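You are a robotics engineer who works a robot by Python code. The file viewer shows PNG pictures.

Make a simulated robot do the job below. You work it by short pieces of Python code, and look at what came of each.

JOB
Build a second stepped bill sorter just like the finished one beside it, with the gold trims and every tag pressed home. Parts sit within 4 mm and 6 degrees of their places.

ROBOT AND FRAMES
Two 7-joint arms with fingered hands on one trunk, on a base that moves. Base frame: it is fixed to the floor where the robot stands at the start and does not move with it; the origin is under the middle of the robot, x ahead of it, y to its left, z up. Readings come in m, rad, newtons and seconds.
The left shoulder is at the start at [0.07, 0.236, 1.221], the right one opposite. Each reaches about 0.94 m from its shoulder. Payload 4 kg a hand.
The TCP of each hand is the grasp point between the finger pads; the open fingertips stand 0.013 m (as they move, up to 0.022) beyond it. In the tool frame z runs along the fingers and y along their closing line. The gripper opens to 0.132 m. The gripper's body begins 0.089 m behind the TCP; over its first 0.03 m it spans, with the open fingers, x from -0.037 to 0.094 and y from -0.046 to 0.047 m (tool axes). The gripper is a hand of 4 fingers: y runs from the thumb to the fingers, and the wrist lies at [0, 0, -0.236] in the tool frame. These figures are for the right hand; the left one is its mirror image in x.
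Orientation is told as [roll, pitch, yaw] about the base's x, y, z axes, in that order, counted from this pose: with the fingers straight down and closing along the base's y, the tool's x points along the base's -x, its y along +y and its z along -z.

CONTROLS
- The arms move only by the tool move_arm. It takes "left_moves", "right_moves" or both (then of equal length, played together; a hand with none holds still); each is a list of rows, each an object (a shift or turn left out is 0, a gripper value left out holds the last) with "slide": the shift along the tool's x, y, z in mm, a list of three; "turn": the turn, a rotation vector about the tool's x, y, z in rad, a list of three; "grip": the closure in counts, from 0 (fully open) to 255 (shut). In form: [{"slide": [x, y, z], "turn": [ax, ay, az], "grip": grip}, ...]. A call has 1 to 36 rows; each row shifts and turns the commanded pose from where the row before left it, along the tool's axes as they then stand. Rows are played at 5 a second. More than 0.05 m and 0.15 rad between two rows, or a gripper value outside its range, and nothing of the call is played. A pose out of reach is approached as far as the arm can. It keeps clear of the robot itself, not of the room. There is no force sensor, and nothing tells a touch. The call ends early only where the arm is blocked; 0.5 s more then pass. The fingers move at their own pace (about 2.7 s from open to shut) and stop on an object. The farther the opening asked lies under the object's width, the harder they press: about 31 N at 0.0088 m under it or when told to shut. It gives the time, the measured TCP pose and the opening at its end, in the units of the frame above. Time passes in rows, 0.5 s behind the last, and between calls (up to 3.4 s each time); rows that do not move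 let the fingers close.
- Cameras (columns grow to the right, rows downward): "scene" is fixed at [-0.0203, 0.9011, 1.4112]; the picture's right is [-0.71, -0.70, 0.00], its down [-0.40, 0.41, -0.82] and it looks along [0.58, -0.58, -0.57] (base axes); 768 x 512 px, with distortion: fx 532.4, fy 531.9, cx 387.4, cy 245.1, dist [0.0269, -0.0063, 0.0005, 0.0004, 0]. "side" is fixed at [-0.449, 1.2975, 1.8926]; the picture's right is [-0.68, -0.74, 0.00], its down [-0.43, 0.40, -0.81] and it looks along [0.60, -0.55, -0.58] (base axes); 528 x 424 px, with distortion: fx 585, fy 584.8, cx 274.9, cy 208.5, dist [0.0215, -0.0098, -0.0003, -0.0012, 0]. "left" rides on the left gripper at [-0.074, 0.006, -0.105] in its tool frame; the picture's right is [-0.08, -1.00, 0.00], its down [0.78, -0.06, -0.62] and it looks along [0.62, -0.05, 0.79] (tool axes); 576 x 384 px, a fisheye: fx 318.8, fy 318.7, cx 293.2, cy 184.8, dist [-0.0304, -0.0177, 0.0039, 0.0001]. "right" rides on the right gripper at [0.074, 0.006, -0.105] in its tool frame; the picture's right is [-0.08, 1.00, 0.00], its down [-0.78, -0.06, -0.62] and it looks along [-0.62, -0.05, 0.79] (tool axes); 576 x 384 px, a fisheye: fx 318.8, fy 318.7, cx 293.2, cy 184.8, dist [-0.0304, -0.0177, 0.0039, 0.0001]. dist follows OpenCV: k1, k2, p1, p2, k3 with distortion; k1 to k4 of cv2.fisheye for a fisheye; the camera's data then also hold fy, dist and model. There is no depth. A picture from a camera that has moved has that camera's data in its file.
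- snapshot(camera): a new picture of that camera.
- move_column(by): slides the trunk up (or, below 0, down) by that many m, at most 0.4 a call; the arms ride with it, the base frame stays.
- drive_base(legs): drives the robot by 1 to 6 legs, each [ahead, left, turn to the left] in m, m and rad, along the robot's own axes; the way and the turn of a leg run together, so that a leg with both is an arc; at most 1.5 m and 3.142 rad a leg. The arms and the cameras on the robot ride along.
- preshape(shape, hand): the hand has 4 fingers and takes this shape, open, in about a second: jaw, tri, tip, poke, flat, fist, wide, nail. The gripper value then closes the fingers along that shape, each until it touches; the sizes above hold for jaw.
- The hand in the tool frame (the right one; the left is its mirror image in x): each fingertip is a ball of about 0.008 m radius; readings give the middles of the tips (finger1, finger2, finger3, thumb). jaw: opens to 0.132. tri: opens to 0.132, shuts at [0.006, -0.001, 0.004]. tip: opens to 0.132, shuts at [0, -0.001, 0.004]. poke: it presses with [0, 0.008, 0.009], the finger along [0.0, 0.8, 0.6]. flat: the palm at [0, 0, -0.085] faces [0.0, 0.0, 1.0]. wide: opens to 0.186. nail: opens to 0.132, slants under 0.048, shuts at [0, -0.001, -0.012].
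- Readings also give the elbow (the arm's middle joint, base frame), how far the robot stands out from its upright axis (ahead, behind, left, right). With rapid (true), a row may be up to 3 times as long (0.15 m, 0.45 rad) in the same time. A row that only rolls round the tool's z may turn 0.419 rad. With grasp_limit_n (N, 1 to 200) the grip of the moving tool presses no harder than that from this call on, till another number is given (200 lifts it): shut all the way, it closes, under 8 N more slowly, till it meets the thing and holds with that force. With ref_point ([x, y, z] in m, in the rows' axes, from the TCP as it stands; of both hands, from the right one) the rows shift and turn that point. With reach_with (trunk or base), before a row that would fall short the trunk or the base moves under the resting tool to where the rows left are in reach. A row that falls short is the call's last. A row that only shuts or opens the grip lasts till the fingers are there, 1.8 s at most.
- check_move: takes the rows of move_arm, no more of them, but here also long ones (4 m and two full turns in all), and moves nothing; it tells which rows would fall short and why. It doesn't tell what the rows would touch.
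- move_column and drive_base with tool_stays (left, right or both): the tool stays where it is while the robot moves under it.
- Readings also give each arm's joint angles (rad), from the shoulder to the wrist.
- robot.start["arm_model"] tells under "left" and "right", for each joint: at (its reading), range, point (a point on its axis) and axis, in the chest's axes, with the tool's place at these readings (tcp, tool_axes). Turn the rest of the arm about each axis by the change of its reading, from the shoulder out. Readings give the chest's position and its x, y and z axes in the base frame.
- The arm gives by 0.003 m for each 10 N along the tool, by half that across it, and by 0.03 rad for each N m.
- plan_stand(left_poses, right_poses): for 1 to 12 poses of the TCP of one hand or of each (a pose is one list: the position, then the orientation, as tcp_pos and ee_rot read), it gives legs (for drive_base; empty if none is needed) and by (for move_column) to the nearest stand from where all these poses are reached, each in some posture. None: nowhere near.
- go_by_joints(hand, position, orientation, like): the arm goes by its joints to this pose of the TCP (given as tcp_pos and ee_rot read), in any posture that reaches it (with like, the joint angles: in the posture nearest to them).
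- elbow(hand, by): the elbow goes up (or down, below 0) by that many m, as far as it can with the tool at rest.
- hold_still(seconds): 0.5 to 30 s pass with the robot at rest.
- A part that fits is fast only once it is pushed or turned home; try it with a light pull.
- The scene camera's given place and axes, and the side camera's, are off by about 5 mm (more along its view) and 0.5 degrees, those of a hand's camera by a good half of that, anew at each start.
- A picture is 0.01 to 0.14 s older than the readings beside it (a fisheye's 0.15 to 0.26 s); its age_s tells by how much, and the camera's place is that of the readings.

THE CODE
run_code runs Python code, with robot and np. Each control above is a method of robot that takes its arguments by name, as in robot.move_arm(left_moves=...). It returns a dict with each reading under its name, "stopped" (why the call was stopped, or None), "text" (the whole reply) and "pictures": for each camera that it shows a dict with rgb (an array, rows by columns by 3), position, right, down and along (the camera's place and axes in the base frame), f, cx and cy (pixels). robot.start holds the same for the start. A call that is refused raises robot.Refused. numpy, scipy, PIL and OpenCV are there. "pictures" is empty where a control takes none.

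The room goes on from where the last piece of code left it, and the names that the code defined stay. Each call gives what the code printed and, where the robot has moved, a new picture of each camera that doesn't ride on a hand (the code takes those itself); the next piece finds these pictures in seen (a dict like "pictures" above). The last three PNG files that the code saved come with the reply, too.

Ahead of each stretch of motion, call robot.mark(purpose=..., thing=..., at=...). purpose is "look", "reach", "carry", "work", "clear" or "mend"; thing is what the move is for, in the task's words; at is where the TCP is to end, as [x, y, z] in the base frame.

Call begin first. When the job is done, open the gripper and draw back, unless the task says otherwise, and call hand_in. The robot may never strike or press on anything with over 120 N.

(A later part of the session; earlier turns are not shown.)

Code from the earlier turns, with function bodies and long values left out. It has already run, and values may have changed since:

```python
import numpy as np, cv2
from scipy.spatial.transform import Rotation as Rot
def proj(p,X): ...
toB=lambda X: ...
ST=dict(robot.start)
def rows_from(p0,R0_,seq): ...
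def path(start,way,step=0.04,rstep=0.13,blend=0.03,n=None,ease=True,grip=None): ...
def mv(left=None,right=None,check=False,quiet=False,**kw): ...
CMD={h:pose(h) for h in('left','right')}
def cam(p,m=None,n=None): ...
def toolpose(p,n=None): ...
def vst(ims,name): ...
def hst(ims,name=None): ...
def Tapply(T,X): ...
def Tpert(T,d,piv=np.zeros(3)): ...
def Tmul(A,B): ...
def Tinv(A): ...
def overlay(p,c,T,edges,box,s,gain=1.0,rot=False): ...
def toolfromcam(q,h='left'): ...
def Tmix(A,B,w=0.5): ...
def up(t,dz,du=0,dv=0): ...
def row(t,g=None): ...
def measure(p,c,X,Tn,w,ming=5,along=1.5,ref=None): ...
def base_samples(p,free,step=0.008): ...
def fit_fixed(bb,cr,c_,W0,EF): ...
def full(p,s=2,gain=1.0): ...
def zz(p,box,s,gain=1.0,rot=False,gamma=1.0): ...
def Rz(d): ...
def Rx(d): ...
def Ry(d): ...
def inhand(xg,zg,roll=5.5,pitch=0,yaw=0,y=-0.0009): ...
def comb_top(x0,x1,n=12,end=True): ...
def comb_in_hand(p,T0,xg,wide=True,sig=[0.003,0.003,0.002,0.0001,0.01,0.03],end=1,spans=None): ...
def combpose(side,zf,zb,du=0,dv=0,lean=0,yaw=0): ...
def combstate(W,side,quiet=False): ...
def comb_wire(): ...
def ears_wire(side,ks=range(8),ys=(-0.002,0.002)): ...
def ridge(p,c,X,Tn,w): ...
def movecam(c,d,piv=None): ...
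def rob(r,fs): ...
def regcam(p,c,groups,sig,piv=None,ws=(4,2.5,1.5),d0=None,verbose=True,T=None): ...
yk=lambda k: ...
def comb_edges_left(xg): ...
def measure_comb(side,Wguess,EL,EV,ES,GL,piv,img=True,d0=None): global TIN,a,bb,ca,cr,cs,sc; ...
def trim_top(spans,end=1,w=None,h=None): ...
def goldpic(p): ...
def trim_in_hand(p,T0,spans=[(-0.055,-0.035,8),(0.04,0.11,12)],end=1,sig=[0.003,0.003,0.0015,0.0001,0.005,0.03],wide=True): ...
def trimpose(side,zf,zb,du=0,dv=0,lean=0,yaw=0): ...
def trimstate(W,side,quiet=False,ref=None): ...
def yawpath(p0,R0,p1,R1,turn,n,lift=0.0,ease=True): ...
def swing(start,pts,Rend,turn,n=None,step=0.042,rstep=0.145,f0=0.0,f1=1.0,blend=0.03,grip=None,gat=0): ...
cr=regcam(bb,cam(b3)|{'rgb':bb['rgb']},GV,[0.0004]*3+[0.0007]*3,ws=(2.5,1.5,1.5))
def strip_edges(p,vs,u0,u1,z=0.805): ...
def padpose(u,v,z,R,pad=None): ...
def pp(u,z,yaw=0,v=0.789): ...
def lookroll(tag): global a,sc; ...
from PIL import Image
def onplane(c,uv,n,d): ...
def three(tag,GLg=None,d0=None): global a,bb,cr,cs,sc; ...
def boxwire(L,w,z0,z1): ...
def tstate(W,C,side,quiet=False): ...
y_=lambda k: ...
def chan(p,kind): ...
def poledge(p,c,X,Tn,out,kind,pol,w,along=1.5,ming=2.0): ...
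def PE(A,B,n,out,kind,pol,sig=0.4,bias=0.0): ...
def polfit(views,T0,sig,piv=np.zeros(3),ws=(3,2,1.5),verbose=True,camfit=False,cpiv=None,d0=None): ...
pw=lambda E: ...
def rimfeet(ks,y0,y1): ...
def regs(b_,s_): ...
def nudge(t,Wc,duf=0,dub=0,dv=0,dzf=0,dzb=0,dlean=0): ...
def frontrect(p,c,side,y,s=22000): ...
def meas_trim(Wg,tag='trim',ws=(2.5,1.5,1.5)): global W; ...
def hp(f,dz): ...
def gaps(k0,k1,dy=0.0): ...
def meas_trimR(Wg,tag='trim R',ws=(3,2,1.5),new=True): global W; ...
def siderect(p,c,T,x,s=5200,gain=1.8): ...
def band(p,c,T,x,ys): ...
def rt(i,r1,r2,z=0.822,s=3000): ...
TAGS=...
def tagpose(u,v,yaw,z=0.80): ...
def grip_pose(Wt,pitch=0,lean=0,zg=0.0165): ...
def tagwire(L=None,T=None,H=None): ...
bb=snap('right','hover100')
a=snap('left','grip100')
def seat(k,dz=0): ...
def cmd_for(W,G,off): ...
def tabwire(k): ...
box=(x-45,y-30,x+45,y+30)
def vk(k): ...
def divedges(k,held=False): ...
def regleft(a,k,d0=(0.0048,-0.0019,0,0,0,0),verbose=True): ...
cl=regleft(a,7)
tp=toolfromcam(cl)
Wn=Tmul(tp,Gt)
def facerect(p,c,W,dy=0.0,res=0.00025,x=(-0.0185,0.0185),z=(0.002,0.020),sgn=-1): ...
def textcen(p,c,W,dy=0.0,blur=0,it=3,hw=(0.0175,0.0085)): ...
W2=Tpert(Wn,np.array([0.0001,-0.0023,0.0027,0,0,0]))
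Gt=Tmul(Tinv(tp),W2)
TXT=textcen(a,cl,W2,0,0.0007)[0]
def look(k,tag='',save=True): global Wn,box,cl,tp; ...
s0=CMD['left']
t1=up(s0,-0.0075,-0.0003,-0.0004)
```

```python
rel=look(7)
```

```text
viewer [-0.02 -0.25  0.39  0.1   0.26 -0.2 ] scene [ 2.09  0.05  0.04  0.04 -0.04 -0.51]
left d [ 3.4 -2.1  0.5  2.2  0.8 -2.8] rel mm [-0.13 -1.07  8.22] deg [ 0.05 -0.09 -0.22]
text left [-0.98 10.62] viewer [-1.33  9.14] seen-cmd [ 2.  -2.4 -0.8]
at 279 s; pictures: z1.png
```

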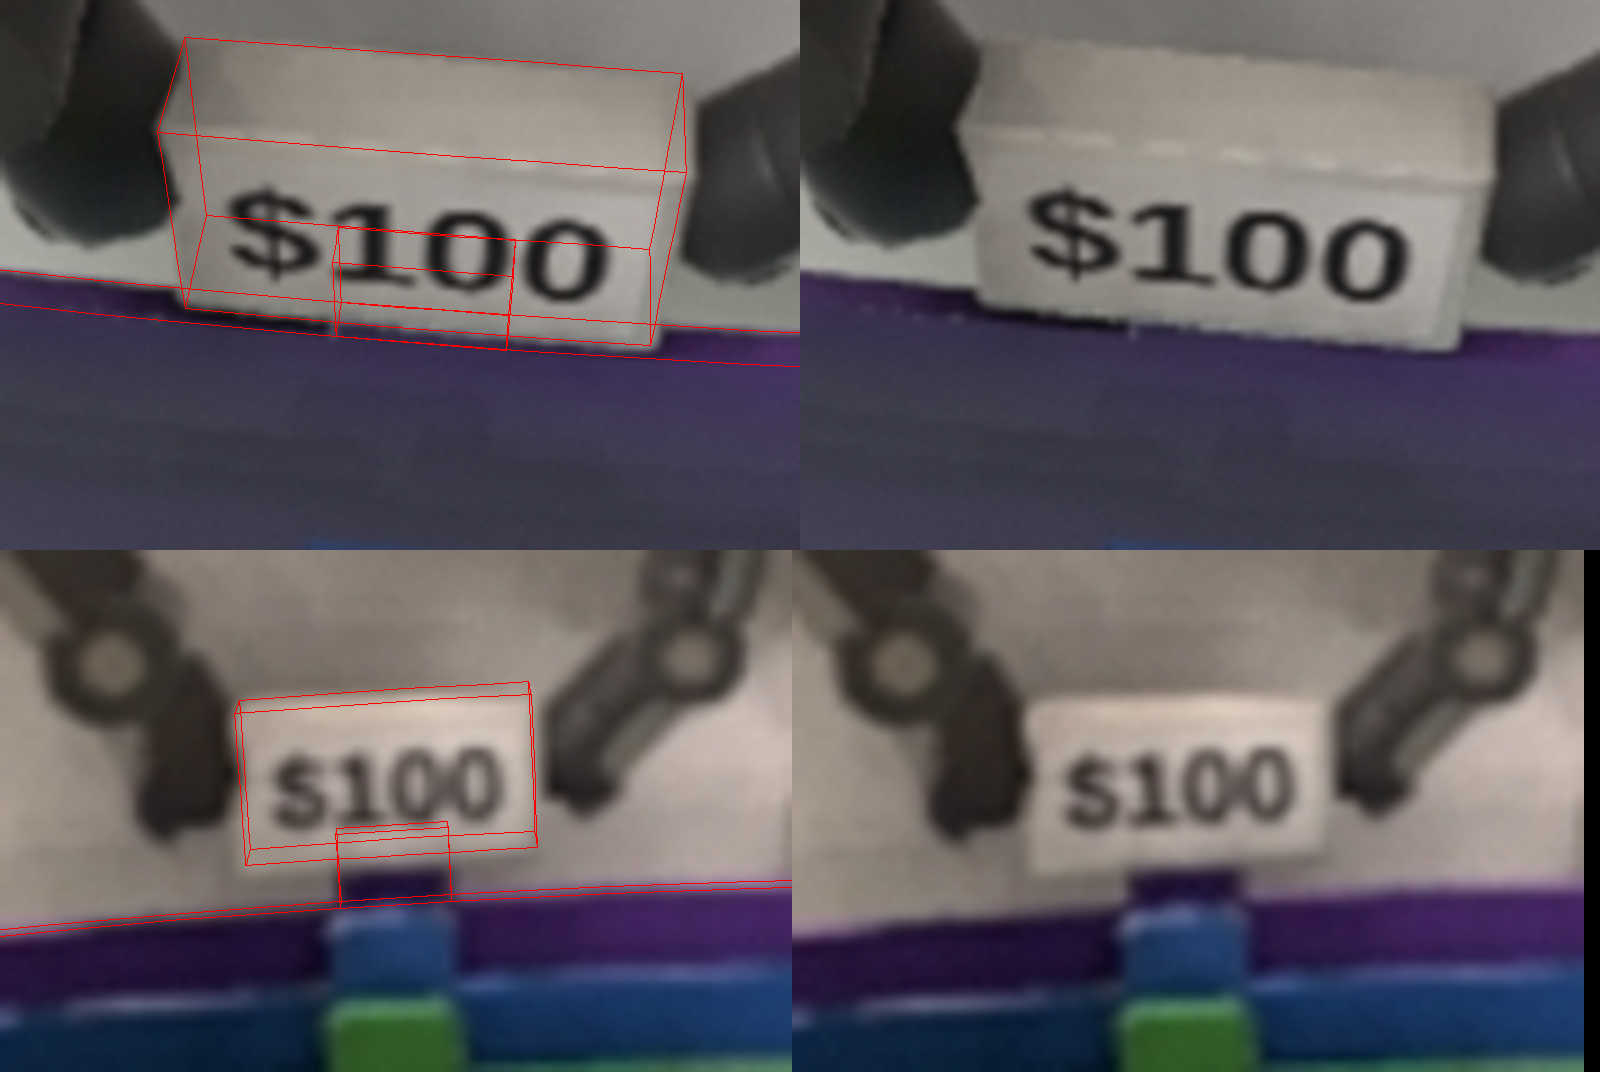

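```python
s0=CMD['left']; SEATC=up(s0,-0.0072)
t1=up(s0,-0.0145)
robot.mark(purpose='work',thing='$100 tag',at=list(toB(t1[0])))
mv(left=path(s0,[t1],n=4))
print(ST['left_fingertips'])
```

```text
left T [0.5304 0.8846 0.8992] rpyT [  0.46   7.79 -90.02] gap 0.0372 q [1.67, 0.321, -1.995, 1.14, -1.199, 0.117, 1.29] elb [0.29 0.7  1.29]
   err mm [-1.9 -0.5  5.4] deg [ 0.21 -0.3   0.02] rows 4 t 280.4
[[-0.0236, 0.0811, 0.0028], [-0.0005, 0.0258, 0.0036], [0.0229, 0.0782, 0.0041], [0.0007, -0.0258, 0.0039]]
at 280 s; pictures: scene, side
```

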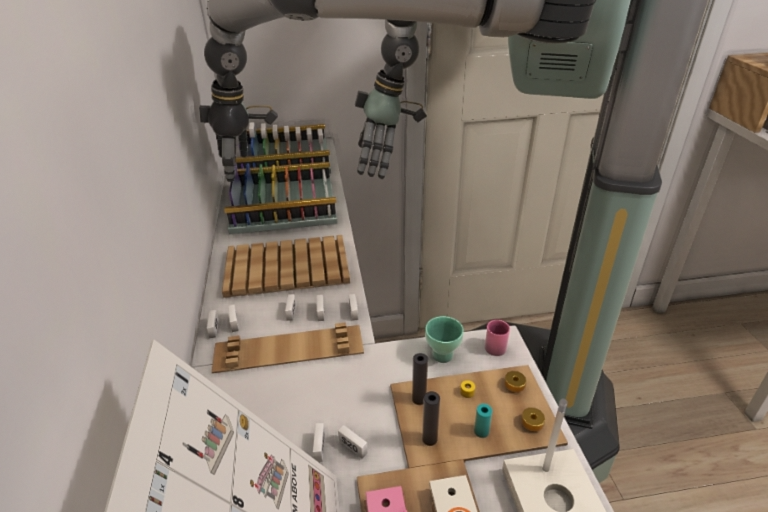

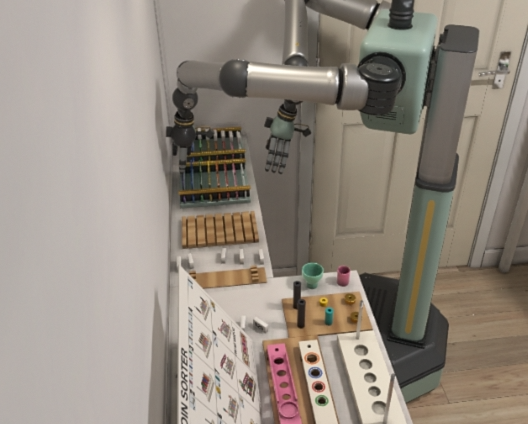

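```python
rel=look(7)
```

```text
viewer [ 0.22 -0.56  0.41 -0.06 -0.05 -0.18] scene [ 1.97  0.13  0.3   0.05 -0.04 -0.6 ]
left d [ 2.5 -2.6 -0.3  5.4 -1.5 -2.8] rel mm [-0.72 -1.92  1.73] deg [ 0.57 -0.4  -0.2 ]
text left [-1.35 11.93] viewer [-0.    9.38] seen-cmd [ 1.3 -3.4  7.2]
at 280 s; pictures: z1.png
```

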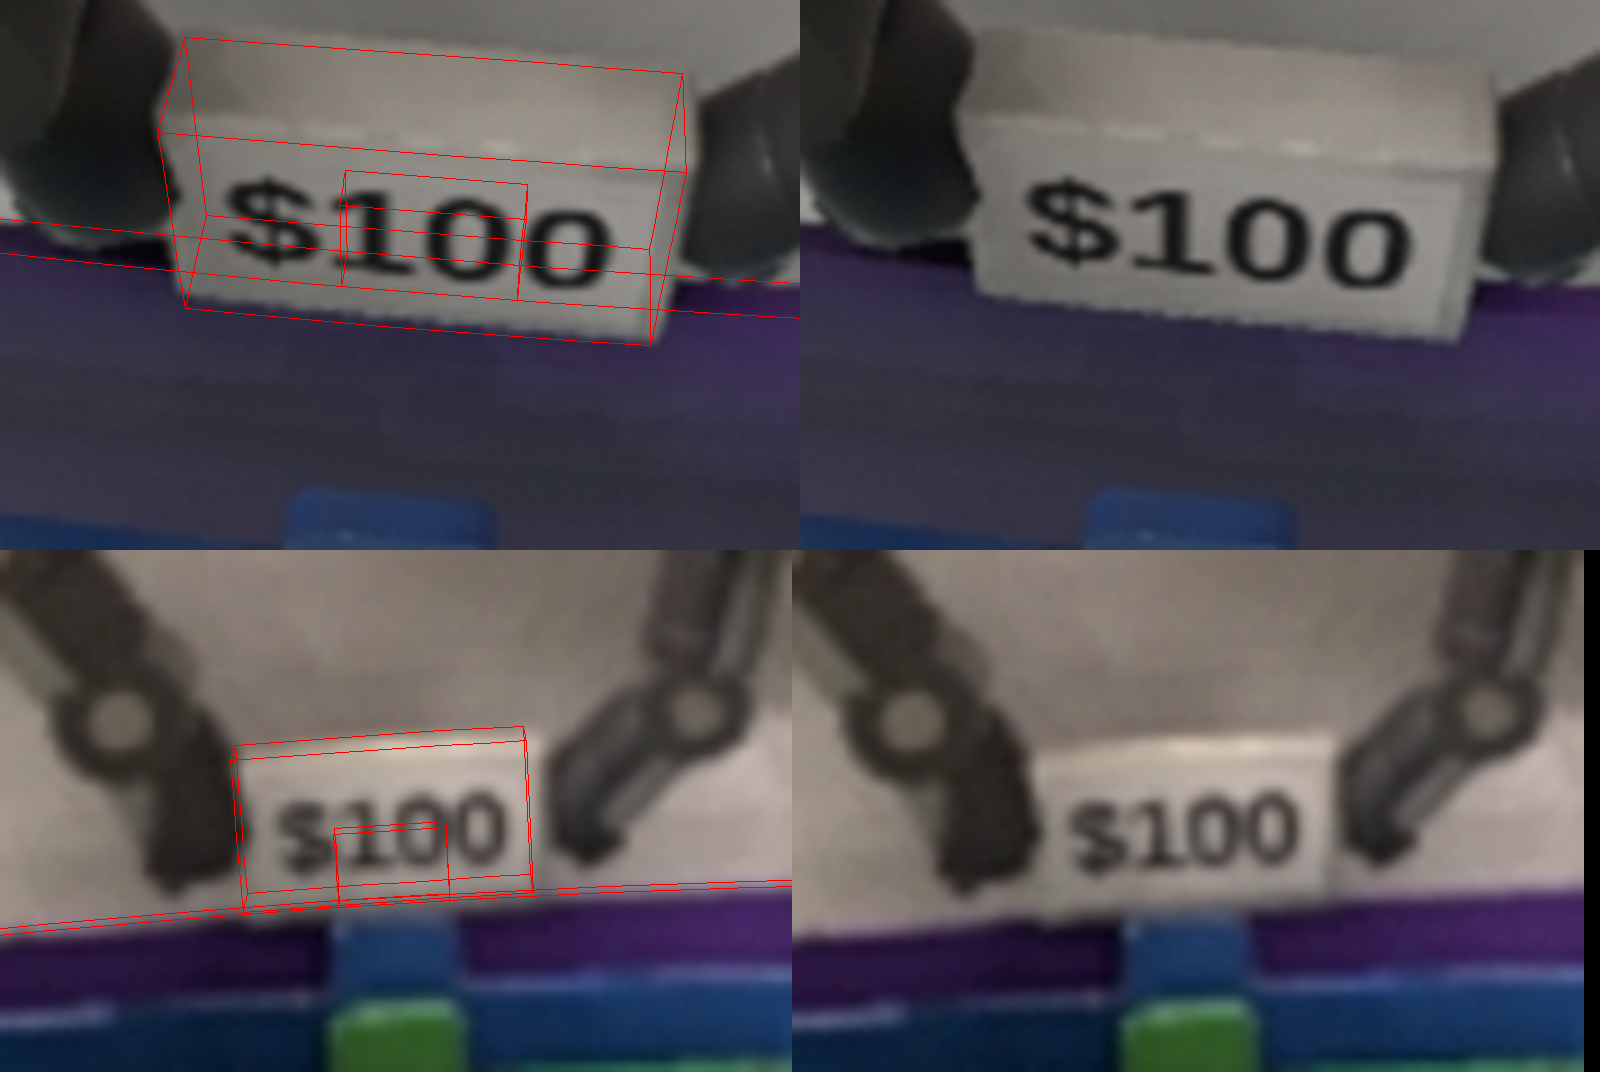

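```python
bbP=bb; crP=cr; aP=a
t1=up(SEATC,0.0035)
robot.mark(purpose='work',thing='$100 tag',at=list(toB(t1[0])))
mv(left=path(CMD['left'],[t1],n=3))
print(ST['left_fingertips'])
```

```text
left T [0.5315 0.8843 0.9033] rpyT [  0.34   7.45 -90.25] gap 0.0374 q [1.676, 0.326, -1.99, 1.15, -1.21, 0.12, 1.292] elb [0.29 0.7  1.29]
   err mm [-0.9 -0.8 -1.3] deg [-0.14 -0.18 -0.2 ] rows 3 t 281.4
[[-0.0236, 0.0811, 0.0028], [-0.0006, 0.0259, 0.0046], [0.0229, 0.0782, 0.0041], [-0.0006, -0.0271, 0.0025]]
at 281 s; pictures: scene, side
```

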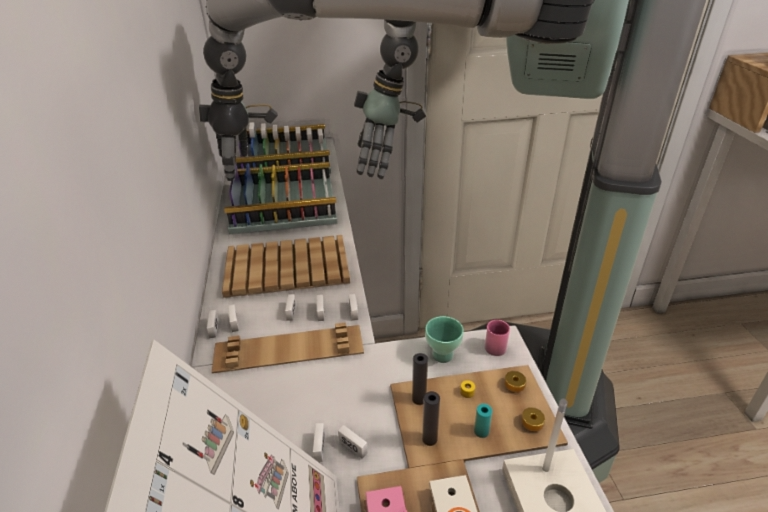

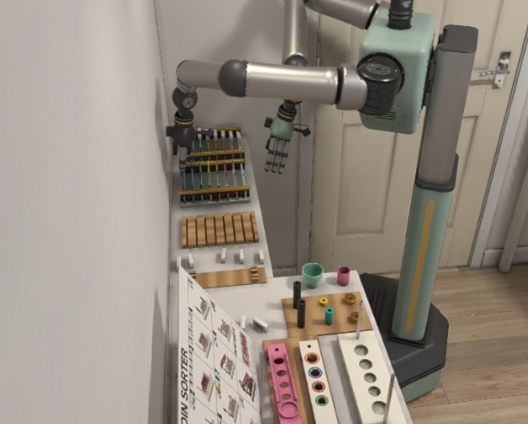

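```python
rel=look(7)
def divtop(p,c_,k,w=4):
    o=[]
    for s in(-1,1):
        X=Tapply(seat(k),np.linspace((s*0.045,0.002,0),(s*0.066,0.002,0),8)); Tn=np.tile(seat(k)[1][:,0],(8,1))
        m=measure(p,c_,X,Tn,w); up_=(proj(c_,X+[0,0,0.001])-proj(c_,X)); 
        o.append(np.median((((m[0]-proj(c_,X))*m[1]).sum(1)/(up_*m[1]).sum(1))[m[2]]))
    return np.round(o,2)
print('pressed',divtop(bbP,crP,7),'pulled',divtop(bb,cr,7),'blue',divtop(bbP,crP,6,2),divtop(bb,cr,6,2))
bx=(230,250,400,330)
vst([zz(bbP,bx,8,1.3,True),zz(bb,bx,8,1.3,True)],'z2.png')
```

```text
viewer [ 0.35 -0.25  0.54  0.19  0.09 -0.48] scene [ 2.21  0.04  0.08  0.03 -0.04 -0.5 ]
left d [ 2.9 -2.1 -1.6  4.1 -0.6 -3.9] rel mm [ 0.11 -1.54  2.38] deg [ 0.12 -0.26 -0.27]
text left [-1.24 10.88] viewer [-2.47  9.51] seen-cmd [ 2.1 -2.9 -2.9]
pressed [-1.65 -1.48] pulled [-0.71 -0.89] blue [ 0.29 -0.  ] [ 0.79 -0.06]
at 281 s; pictures: z1.png, z2.png
```

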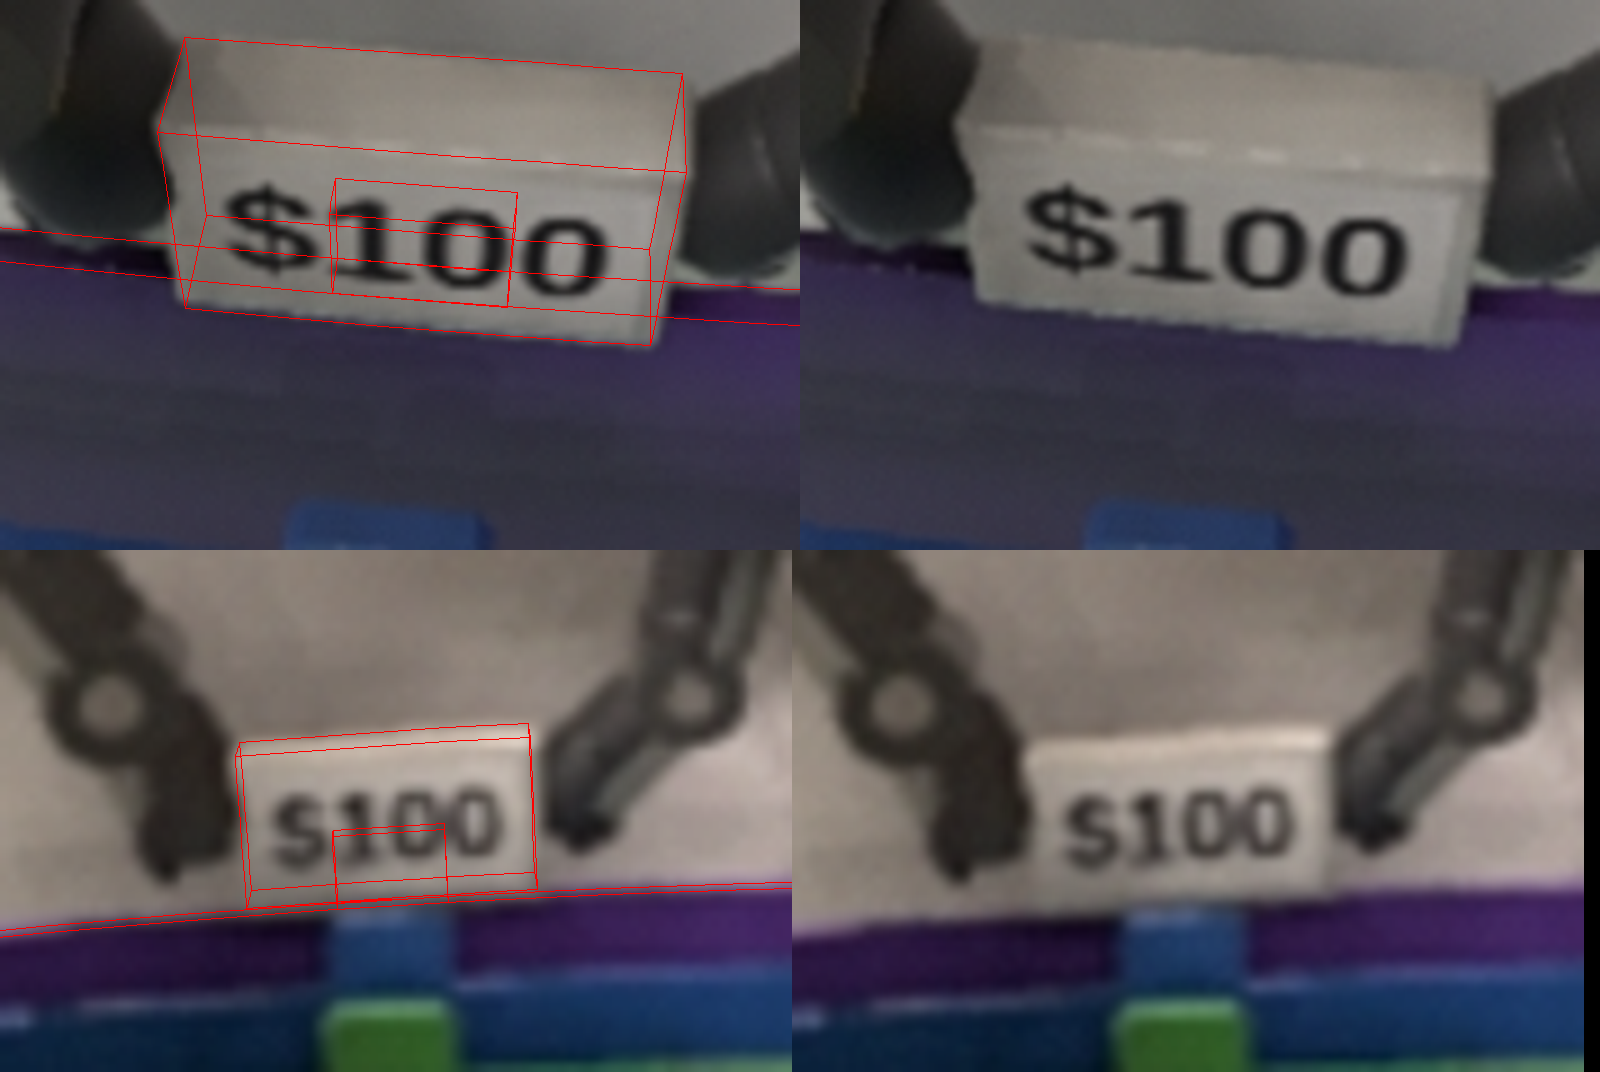

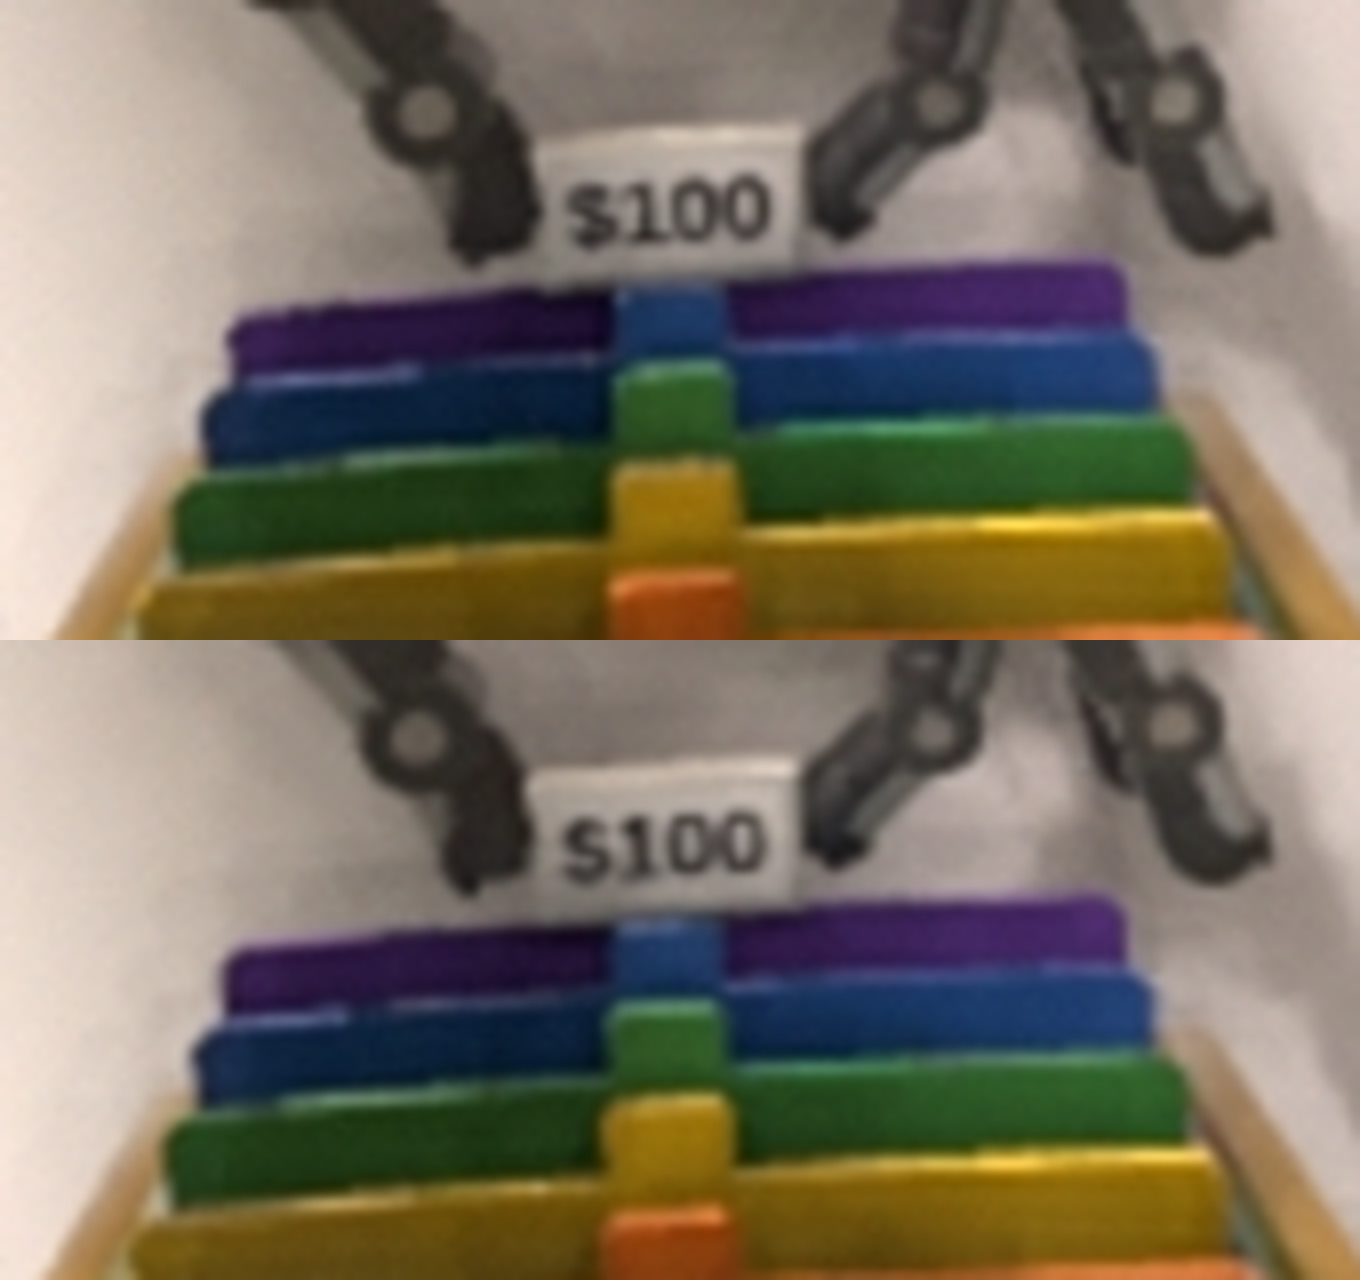

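```python
t1=up(SEATC,0.0068)
robot.mark(purpose='work',thing='$100 tag',at=list(toB(t1[0])))
mv(left=[row(t1)])
```

```text
left T [0.5316 0.8842 0.9054] rpyT [  0.34   7.45 -90.25] gap 0.0374 q [1.681, 0.328, -1.988, 1.154, -1.215, 0.12, 1.292] elb [0.29 0.71 1.3 ]
   err mm [-0.8 -0.9 -2.5] deg [-0.14 -0.18 -0.2 ] rows 1 t 282.0
at 282 s; pictures: scene, side
```

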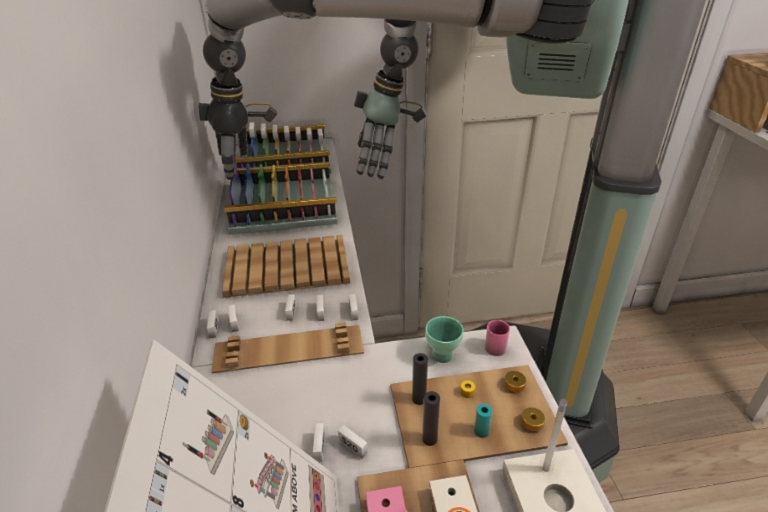

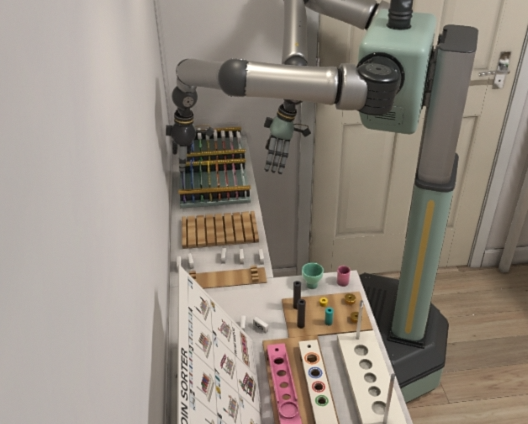

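```python
rel=look(7)
print('pressed',divtop(bbP,crP,7),'pulled',divtop(bb,cr,7),'blue',divtop(bbP,crP,6,2),divtop(bb,cr,6,2))
vst([zz(bbP,bx,8,1.3,True),zz(bb,bx,8,1.3,True)],'z2.png')
```

```text
viewer [ 0.2  -0.23  0.55  0.21  0.16 -0.36] scene [ 2.08 -0.   -0.23  0.02 -0.03 -0.39]
left d [ 4.1  0.6 -4.8 -9.4  0.6 -1.6] rel mm [ 0.13 -0.85  2.37] deg [-0.67 -0.16 -0.21]
text left [-0.94 10.77] viewer [-2.3  12.05] seen-cmd [ 2.2 -1.9 -6.2]
pressed [-1.65 -1.48] pulled [2.2  2.21] blue [ 0.29 -0.  ] [0.88 0.97]
at 282 s; pictures: z1.png, z2.png
```

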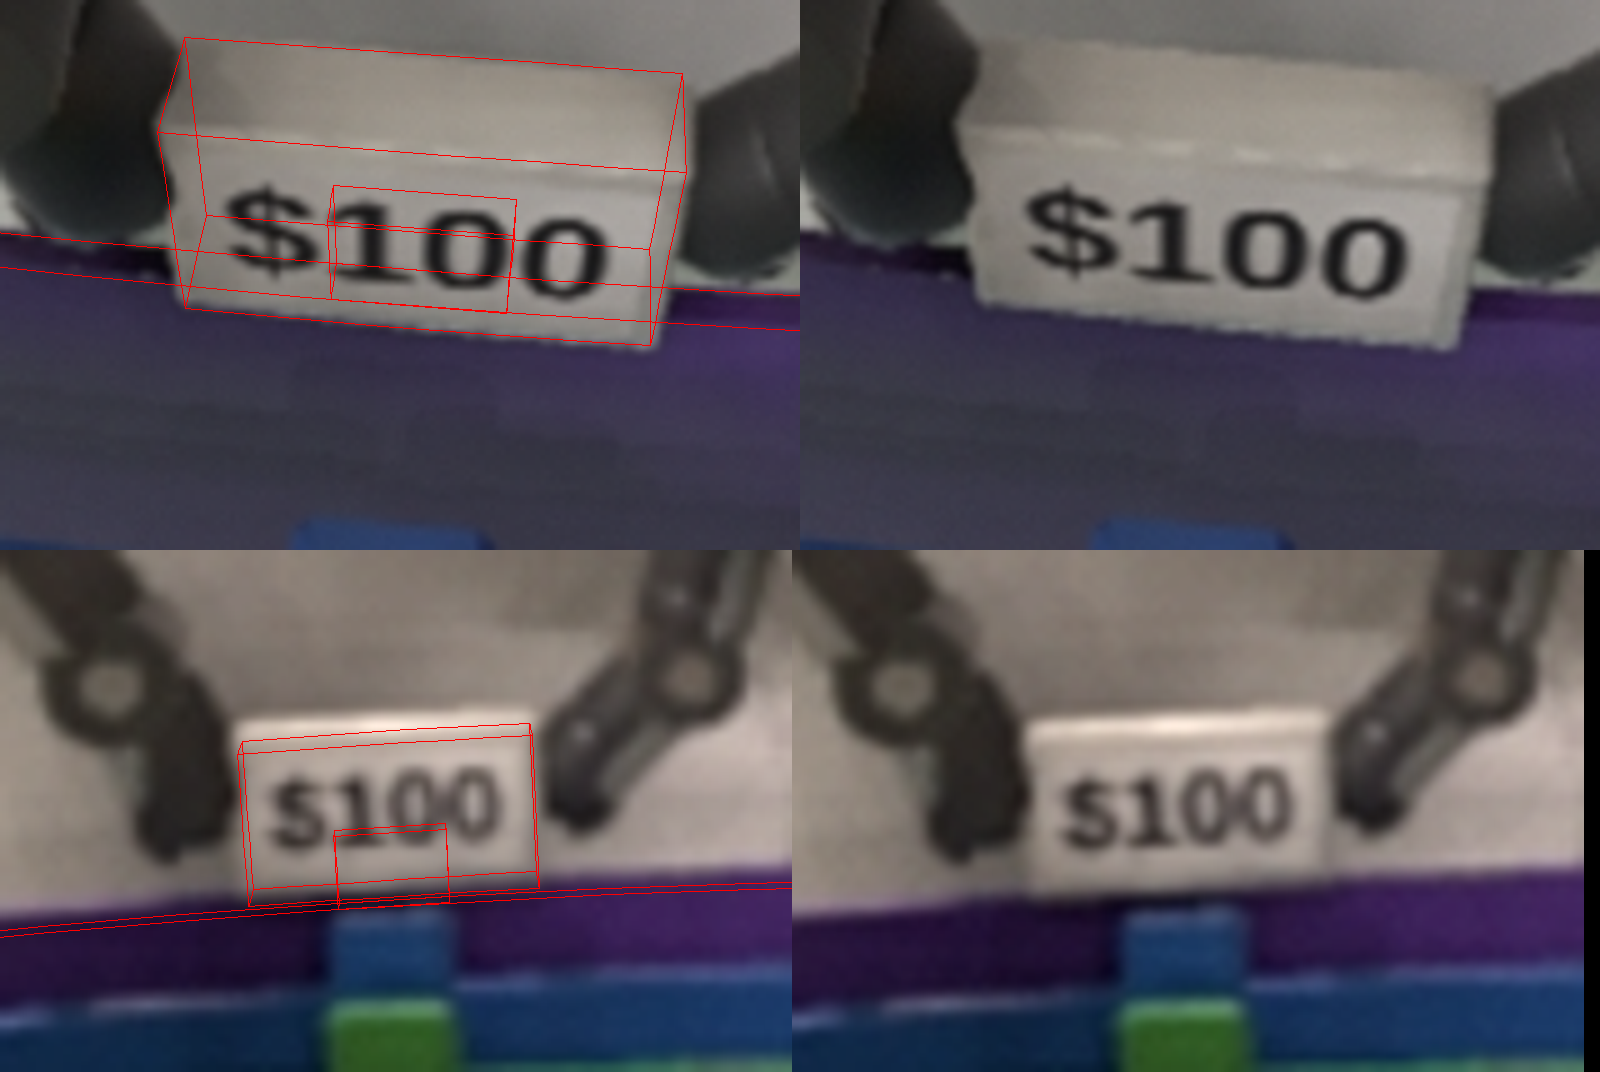

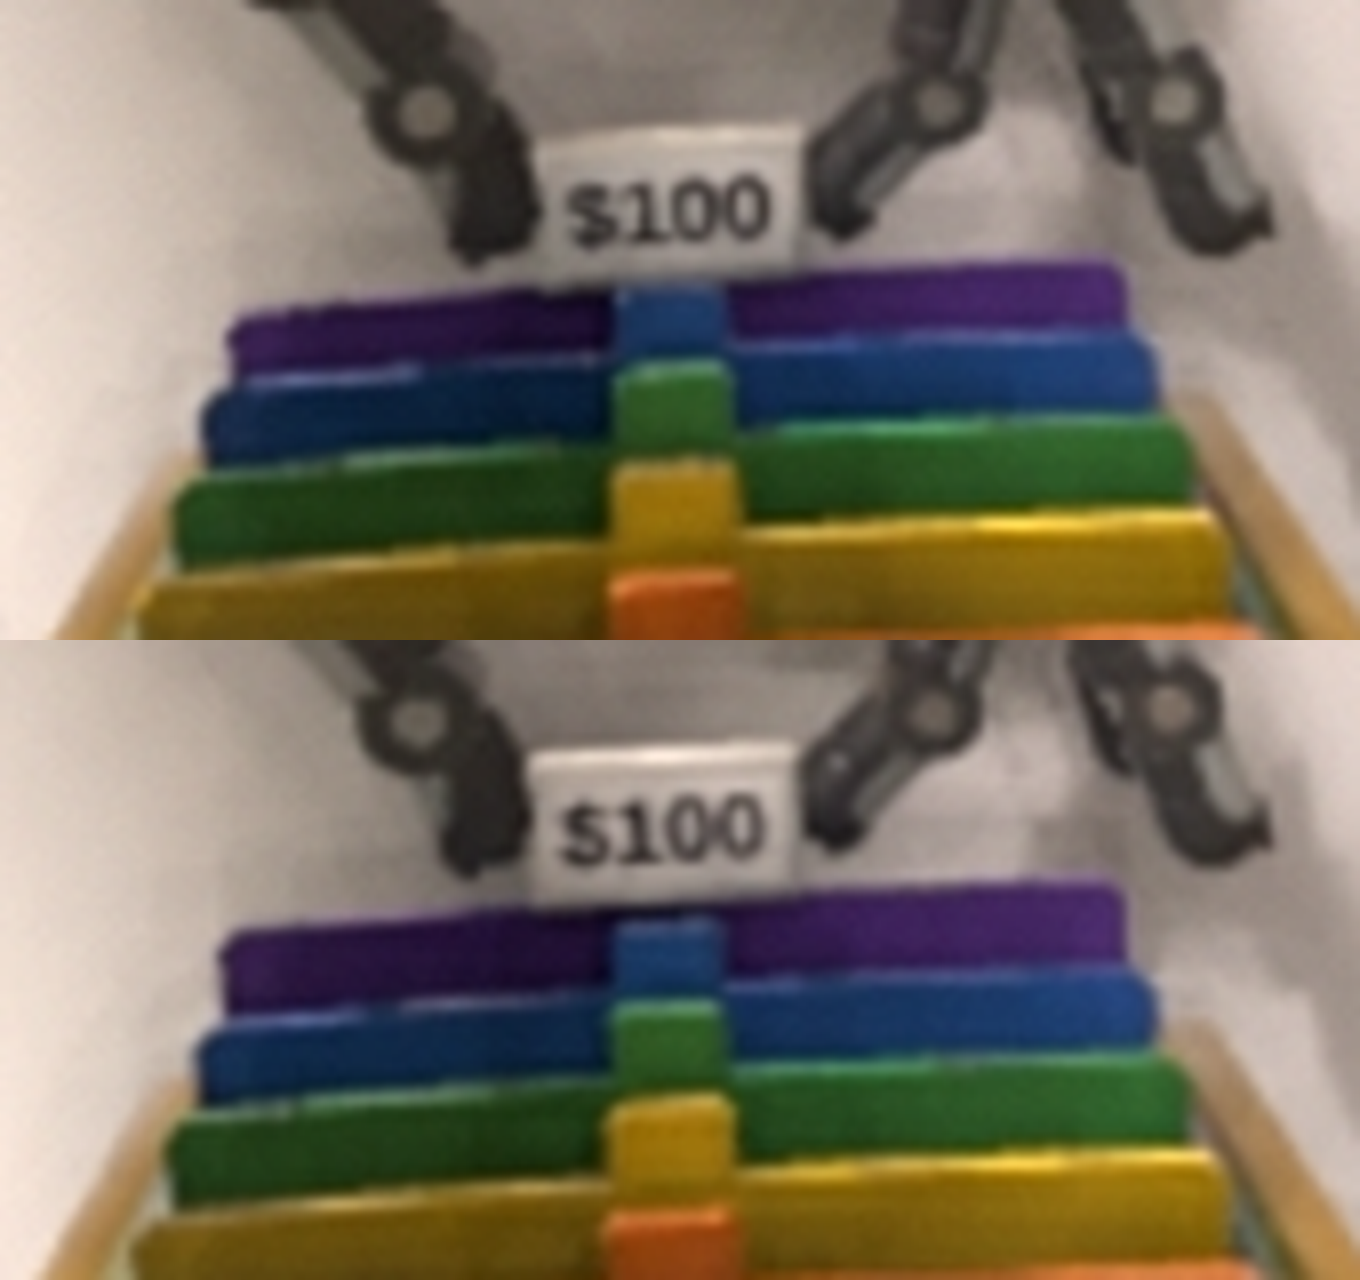

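```python
Wt=tagpose(*TAGS['$20'],z=0.802); print(TAGS['$20'],TAGS['$50'])
Gp=grip_pose(Wt,0,0); HV=up(Gp,0.034,0.001,0.001)
s0=up(SEATC,0.001)
GO=160
pre=[row(up(SEATC,0.003)),row(s0),row(s0,GO)]
seq=path(s0,[up(s0,0.040),(np.array([0.44,0.862,0.955]),s0[1]),(np.array([0.15,0.79,0.95]),Tmix(s0,HV,0.55)[1]),up(HV,0.05,0.035,0.02),HV],step=0.046,blend=0.04)
print(len(seq)); mv(left=pre+seq,check=True)
```

```text
(-0.111, 0.705, 42) (-0.104, 0.748, -7)
18
left hand would fall short: row 15, 16, 17, 18, 19 (row 15: joint 3, 5 at its end (1 is at the shoulder); short by 0.016 m and 0.017 rad; another posture of the arm reaches the last pose; with reach_with the robot looks for a place from which the rows are in reach)
left fingertips at the last pose, as now bent (base frame): [[0.398, 0.627, 0.852], [0.34, 0.643, 0.849], [0.388, 0.672, 0.85], [0.287, 0.636, 0.851]]
at 282 s; pictures: scene, side
```

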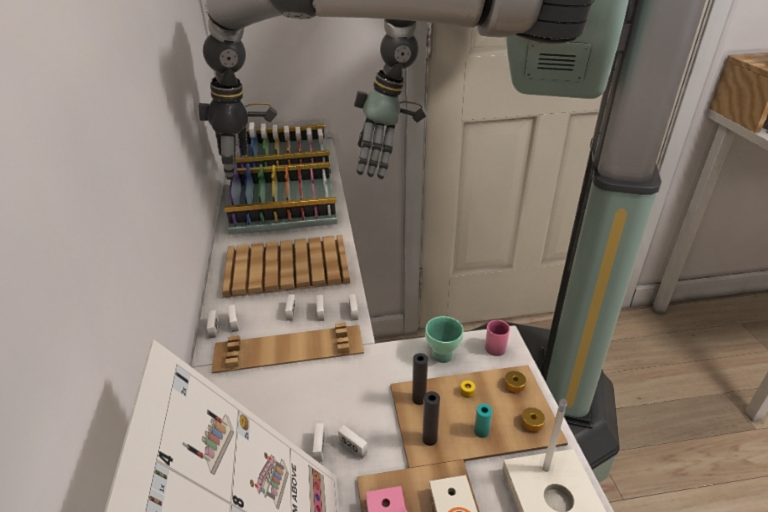

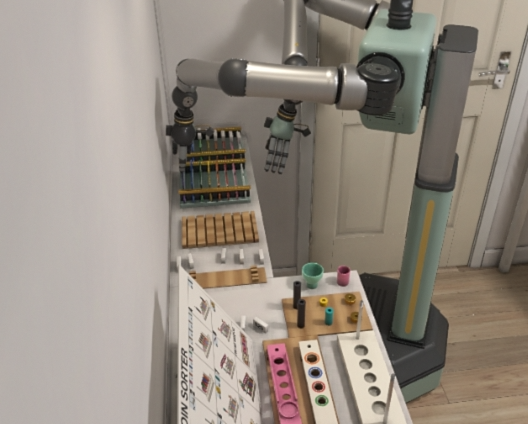

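```python
print([np.round(j['range'],2) for j in robot.start['arm_model']['left']['joints']] if 'joints' in robot.start['arm_model']['left'] else robot.start['arm_model']['left'])
print(ST.get('chest_pos'), [k for k in ST])
def chk(seq):
    r=robot.check_move(left_moves=rows_from(*CMD['left'],seq)); return r['text'].split('\n')[0][:230]
for name,way in dict(
 late=[up(s0,0.040),(np.array([0.44,0.862,0.955]),s0[1]),(np.array([0.15,0.79,0.92]),Tmix(s0,HV,0.1)[1]),(HV[0]+[0.06,0.025,0.03],Tmix(s0,HV,0.6)[1]),HV],
 low=[up(s0,0.040),(np.array([0.44,0.862,0.955]),s0[1]),(np.array([0.15,0.79,0.89]),Tmix(s0,HV,0.4)[1]),up(HV,0.015,0.035,0.02),HV],
 far=[up(s0,0.040),(np.array([0.44,0.862,0.955]),s0[1]),(np.array([0.10,0.83,0.90]),Tmix(s0,HV,0.4)[1]),up(HV,0.02,0.04,0.05),HV],
 ).items():
    seq=path(s0,way,step=0.046,blend=0.04); print(name,len(seq),chk(pre+seq)); print('   +down',chk(pre+seq+path(HV,[Gp],n=2)))
```

```text
{'at': [0.24295, 2.2869, -0.16197, 2.22983, -1.19852, 0.61313, -2.51258], 'range': [[-1.15192, 2.96706], [-0.40143, 2.56563], [-2.56563, 2.56563], [0.03491, 2.51327], [-1.46608, 1.46608], [-2.00713, 2.00713], [-3.00197, 3.00197]], 'point': [[0.0669, 0.1599, 0.0008], [0.0669, 0.2331, 0.0009], [0.0503, 0.3116, 0.0674], [0.0424, 0.498, 0.2264], [0.3034, 0.4129, 0.1621], [0.3303, 0.4496, 0.0982], [0.3305, 0.4498, 0.0432]], 'axis': [[0.0, -1.0, -0.002], [0.97, -0.0005, 0.243], [0.1595, -0.7531, -0.6382], [0.0245, 0.6493, -0.7601], [-0.4782, -0.6601, -0.5793], [-0.8089, 0.588, -0.0023], [-0.0047, -0.0026, 1.0]], 'slides': [False, False, False, False, False, False, False], 'tcp': [0.3314, 0.4502, -0.1382], 'tool_axes': [[-1.0, -0.0004, -0.0047], [-0.0005, 1.0, 0.0026], [0.0047, 0.0026, -1.0]]}
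None ['stopped', 'text', 'time', 'left_tcp_pos', 'left_ee_rot', 'left_finger_gap', 'left_shape', 'left_fingertips', 'left_joint angles', 'left_elbow', 'right_tcp_pos', 'right_ee_rot', 'right_finger_gap', 'right_shape', 'right_fingertips', 'right_joint angles', 'right_elbow', 'trunk travel left (down, up)', 'robot x, y, heading', 'stands out', 'chest position', 'chest axes', 'pictures', 'arm_model', "right joints allow a turn about the tool's z of", "left joints allow a turn about the tool's z of"]
late 18 every row is in reach
   +down every row is in reach
low 17 every row is in reach
   +down every row is in reach
far 17 every row is in reach
   +down every row is in reach
at 282 s; pictures: scene, side
```

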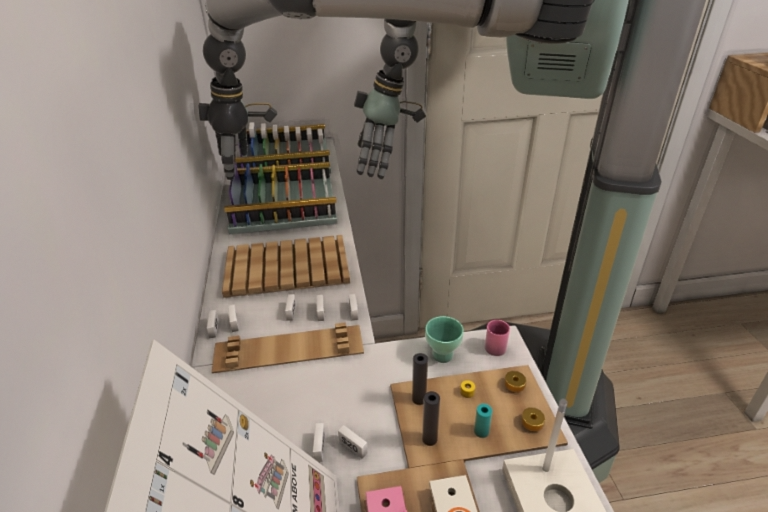

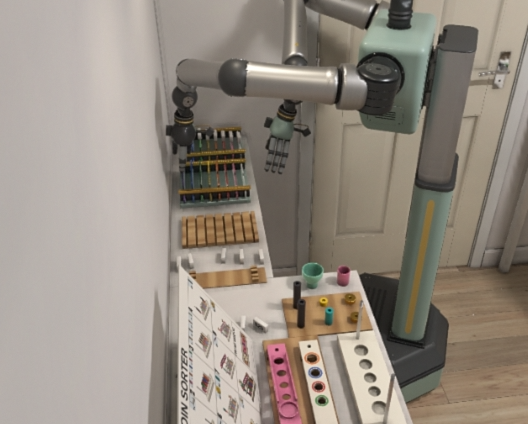

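```python
robot.mark(purpose='clear',thing='$100 tag',at=list(toB(s0[0])))
mv(left=[row(s0),row(s0,GO)])
print(ST['left_fingertips'])
if ST['left_finger_gap']>0.044:
    seq=path(s0,[up(s0,0.040),(np.array([0.44,0.862,0.95]),s0[1]),(np.array([0.15,0.79,0.895]),Tmix(s0,HV,0.4)[1]),up(HV,0.015,0.035,0.02),HV],step=0.046,blend=0.04)
    t=chk(seq); print(t)
    if t.startswith('every'):
        robot.mark(purpose='reach',thing='$20 tag',at=list(toB(Gp[0])))
        mv(left=seq)
```

```text
left T [0.5315 0.8843 0.9006] rpyT [  0.34   7.39 -90.13] gap 0.0489 q [1.672, 0.323, -1.99, 1.145, -1.208, 0.117, 1.29] elb [0.29 0.7  1.29]
   err mm [-0.9 -0.8 -1.5] deg [-0.2  -0.18 -0.08] rows 2 t 283.6
[[-0.0228, 0.0988, -0.0086], [0.0008, 0.0312, 0.0054], [0.0223, 0.095, -0.006], [0.0002, -0.0332, 0.0034]]
every row is in reach
left T [-0.1089  0.7039  0.8549] rpyT [  0.11  -0.46 -48.19] gap 0.0489 q [1.604, 1.897, -1.923, 1.602, -1.251, -0.017, 0.881] elb [-0.12  0.43  1.26]
   err mm [ 0.7 -2.4 -2.6] deg [-0.26 -0.39 -0.19] rows 17 t 287.5
at 287 s; pictures: scene, side
```

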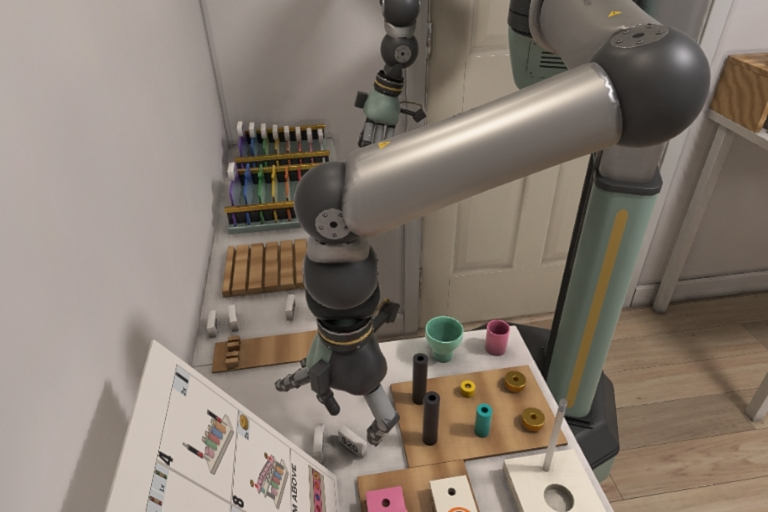

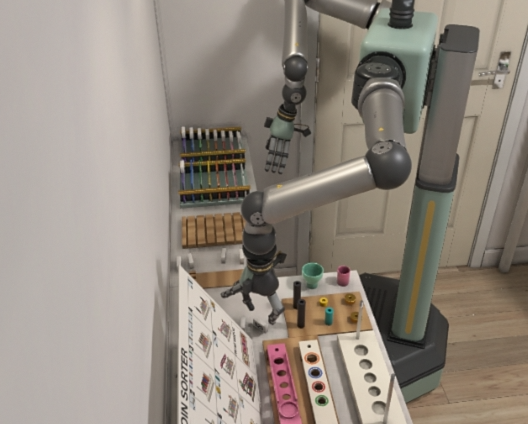

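```python
three('hover20'); c=cam(a); print(toolpose(a)[0],ST['left_fingertips'])
W50=tagpose(*TAGS['$50'],z=0.802)
vst([overlay(a,c,[Wt,W50],[tagwire(),tagwire()],(190,80,400,230),5,rot=True),zz(a,(190,80,400,230),5,rot=True)],'z1.png')
Image.fromarray(a['rgb']).rotate(180).resize((1152,768),Image.LANCZOS).save('z2.png')
zz(bb,(180,150,460,330),5,1.2,True).save('z3.png'); print(divtop(bb,cr,7),textcen(bb,cr,seat(7),0,0,hw=(0.0165,0.0085))[0])
```

```text
viewer [-0.41 -0.38  0.42  0.05  0.41  0.15] scene [ 0.28 -0.64  0.96 -0.03 -0.02 -0.06]
[-0.1093  0.7025  0.8554] [[-0.0229, 0.1022, -0.0118], [0.0008, 0.0312, 0.0054], [0.0229, 0.1013, -0.0114], [0.0003, -0.0346, 0.0038]]
[-1.38 -1.25] [0.     0.0113]
at 287 s; pictures: z1.png, z2.png, z3.png
```

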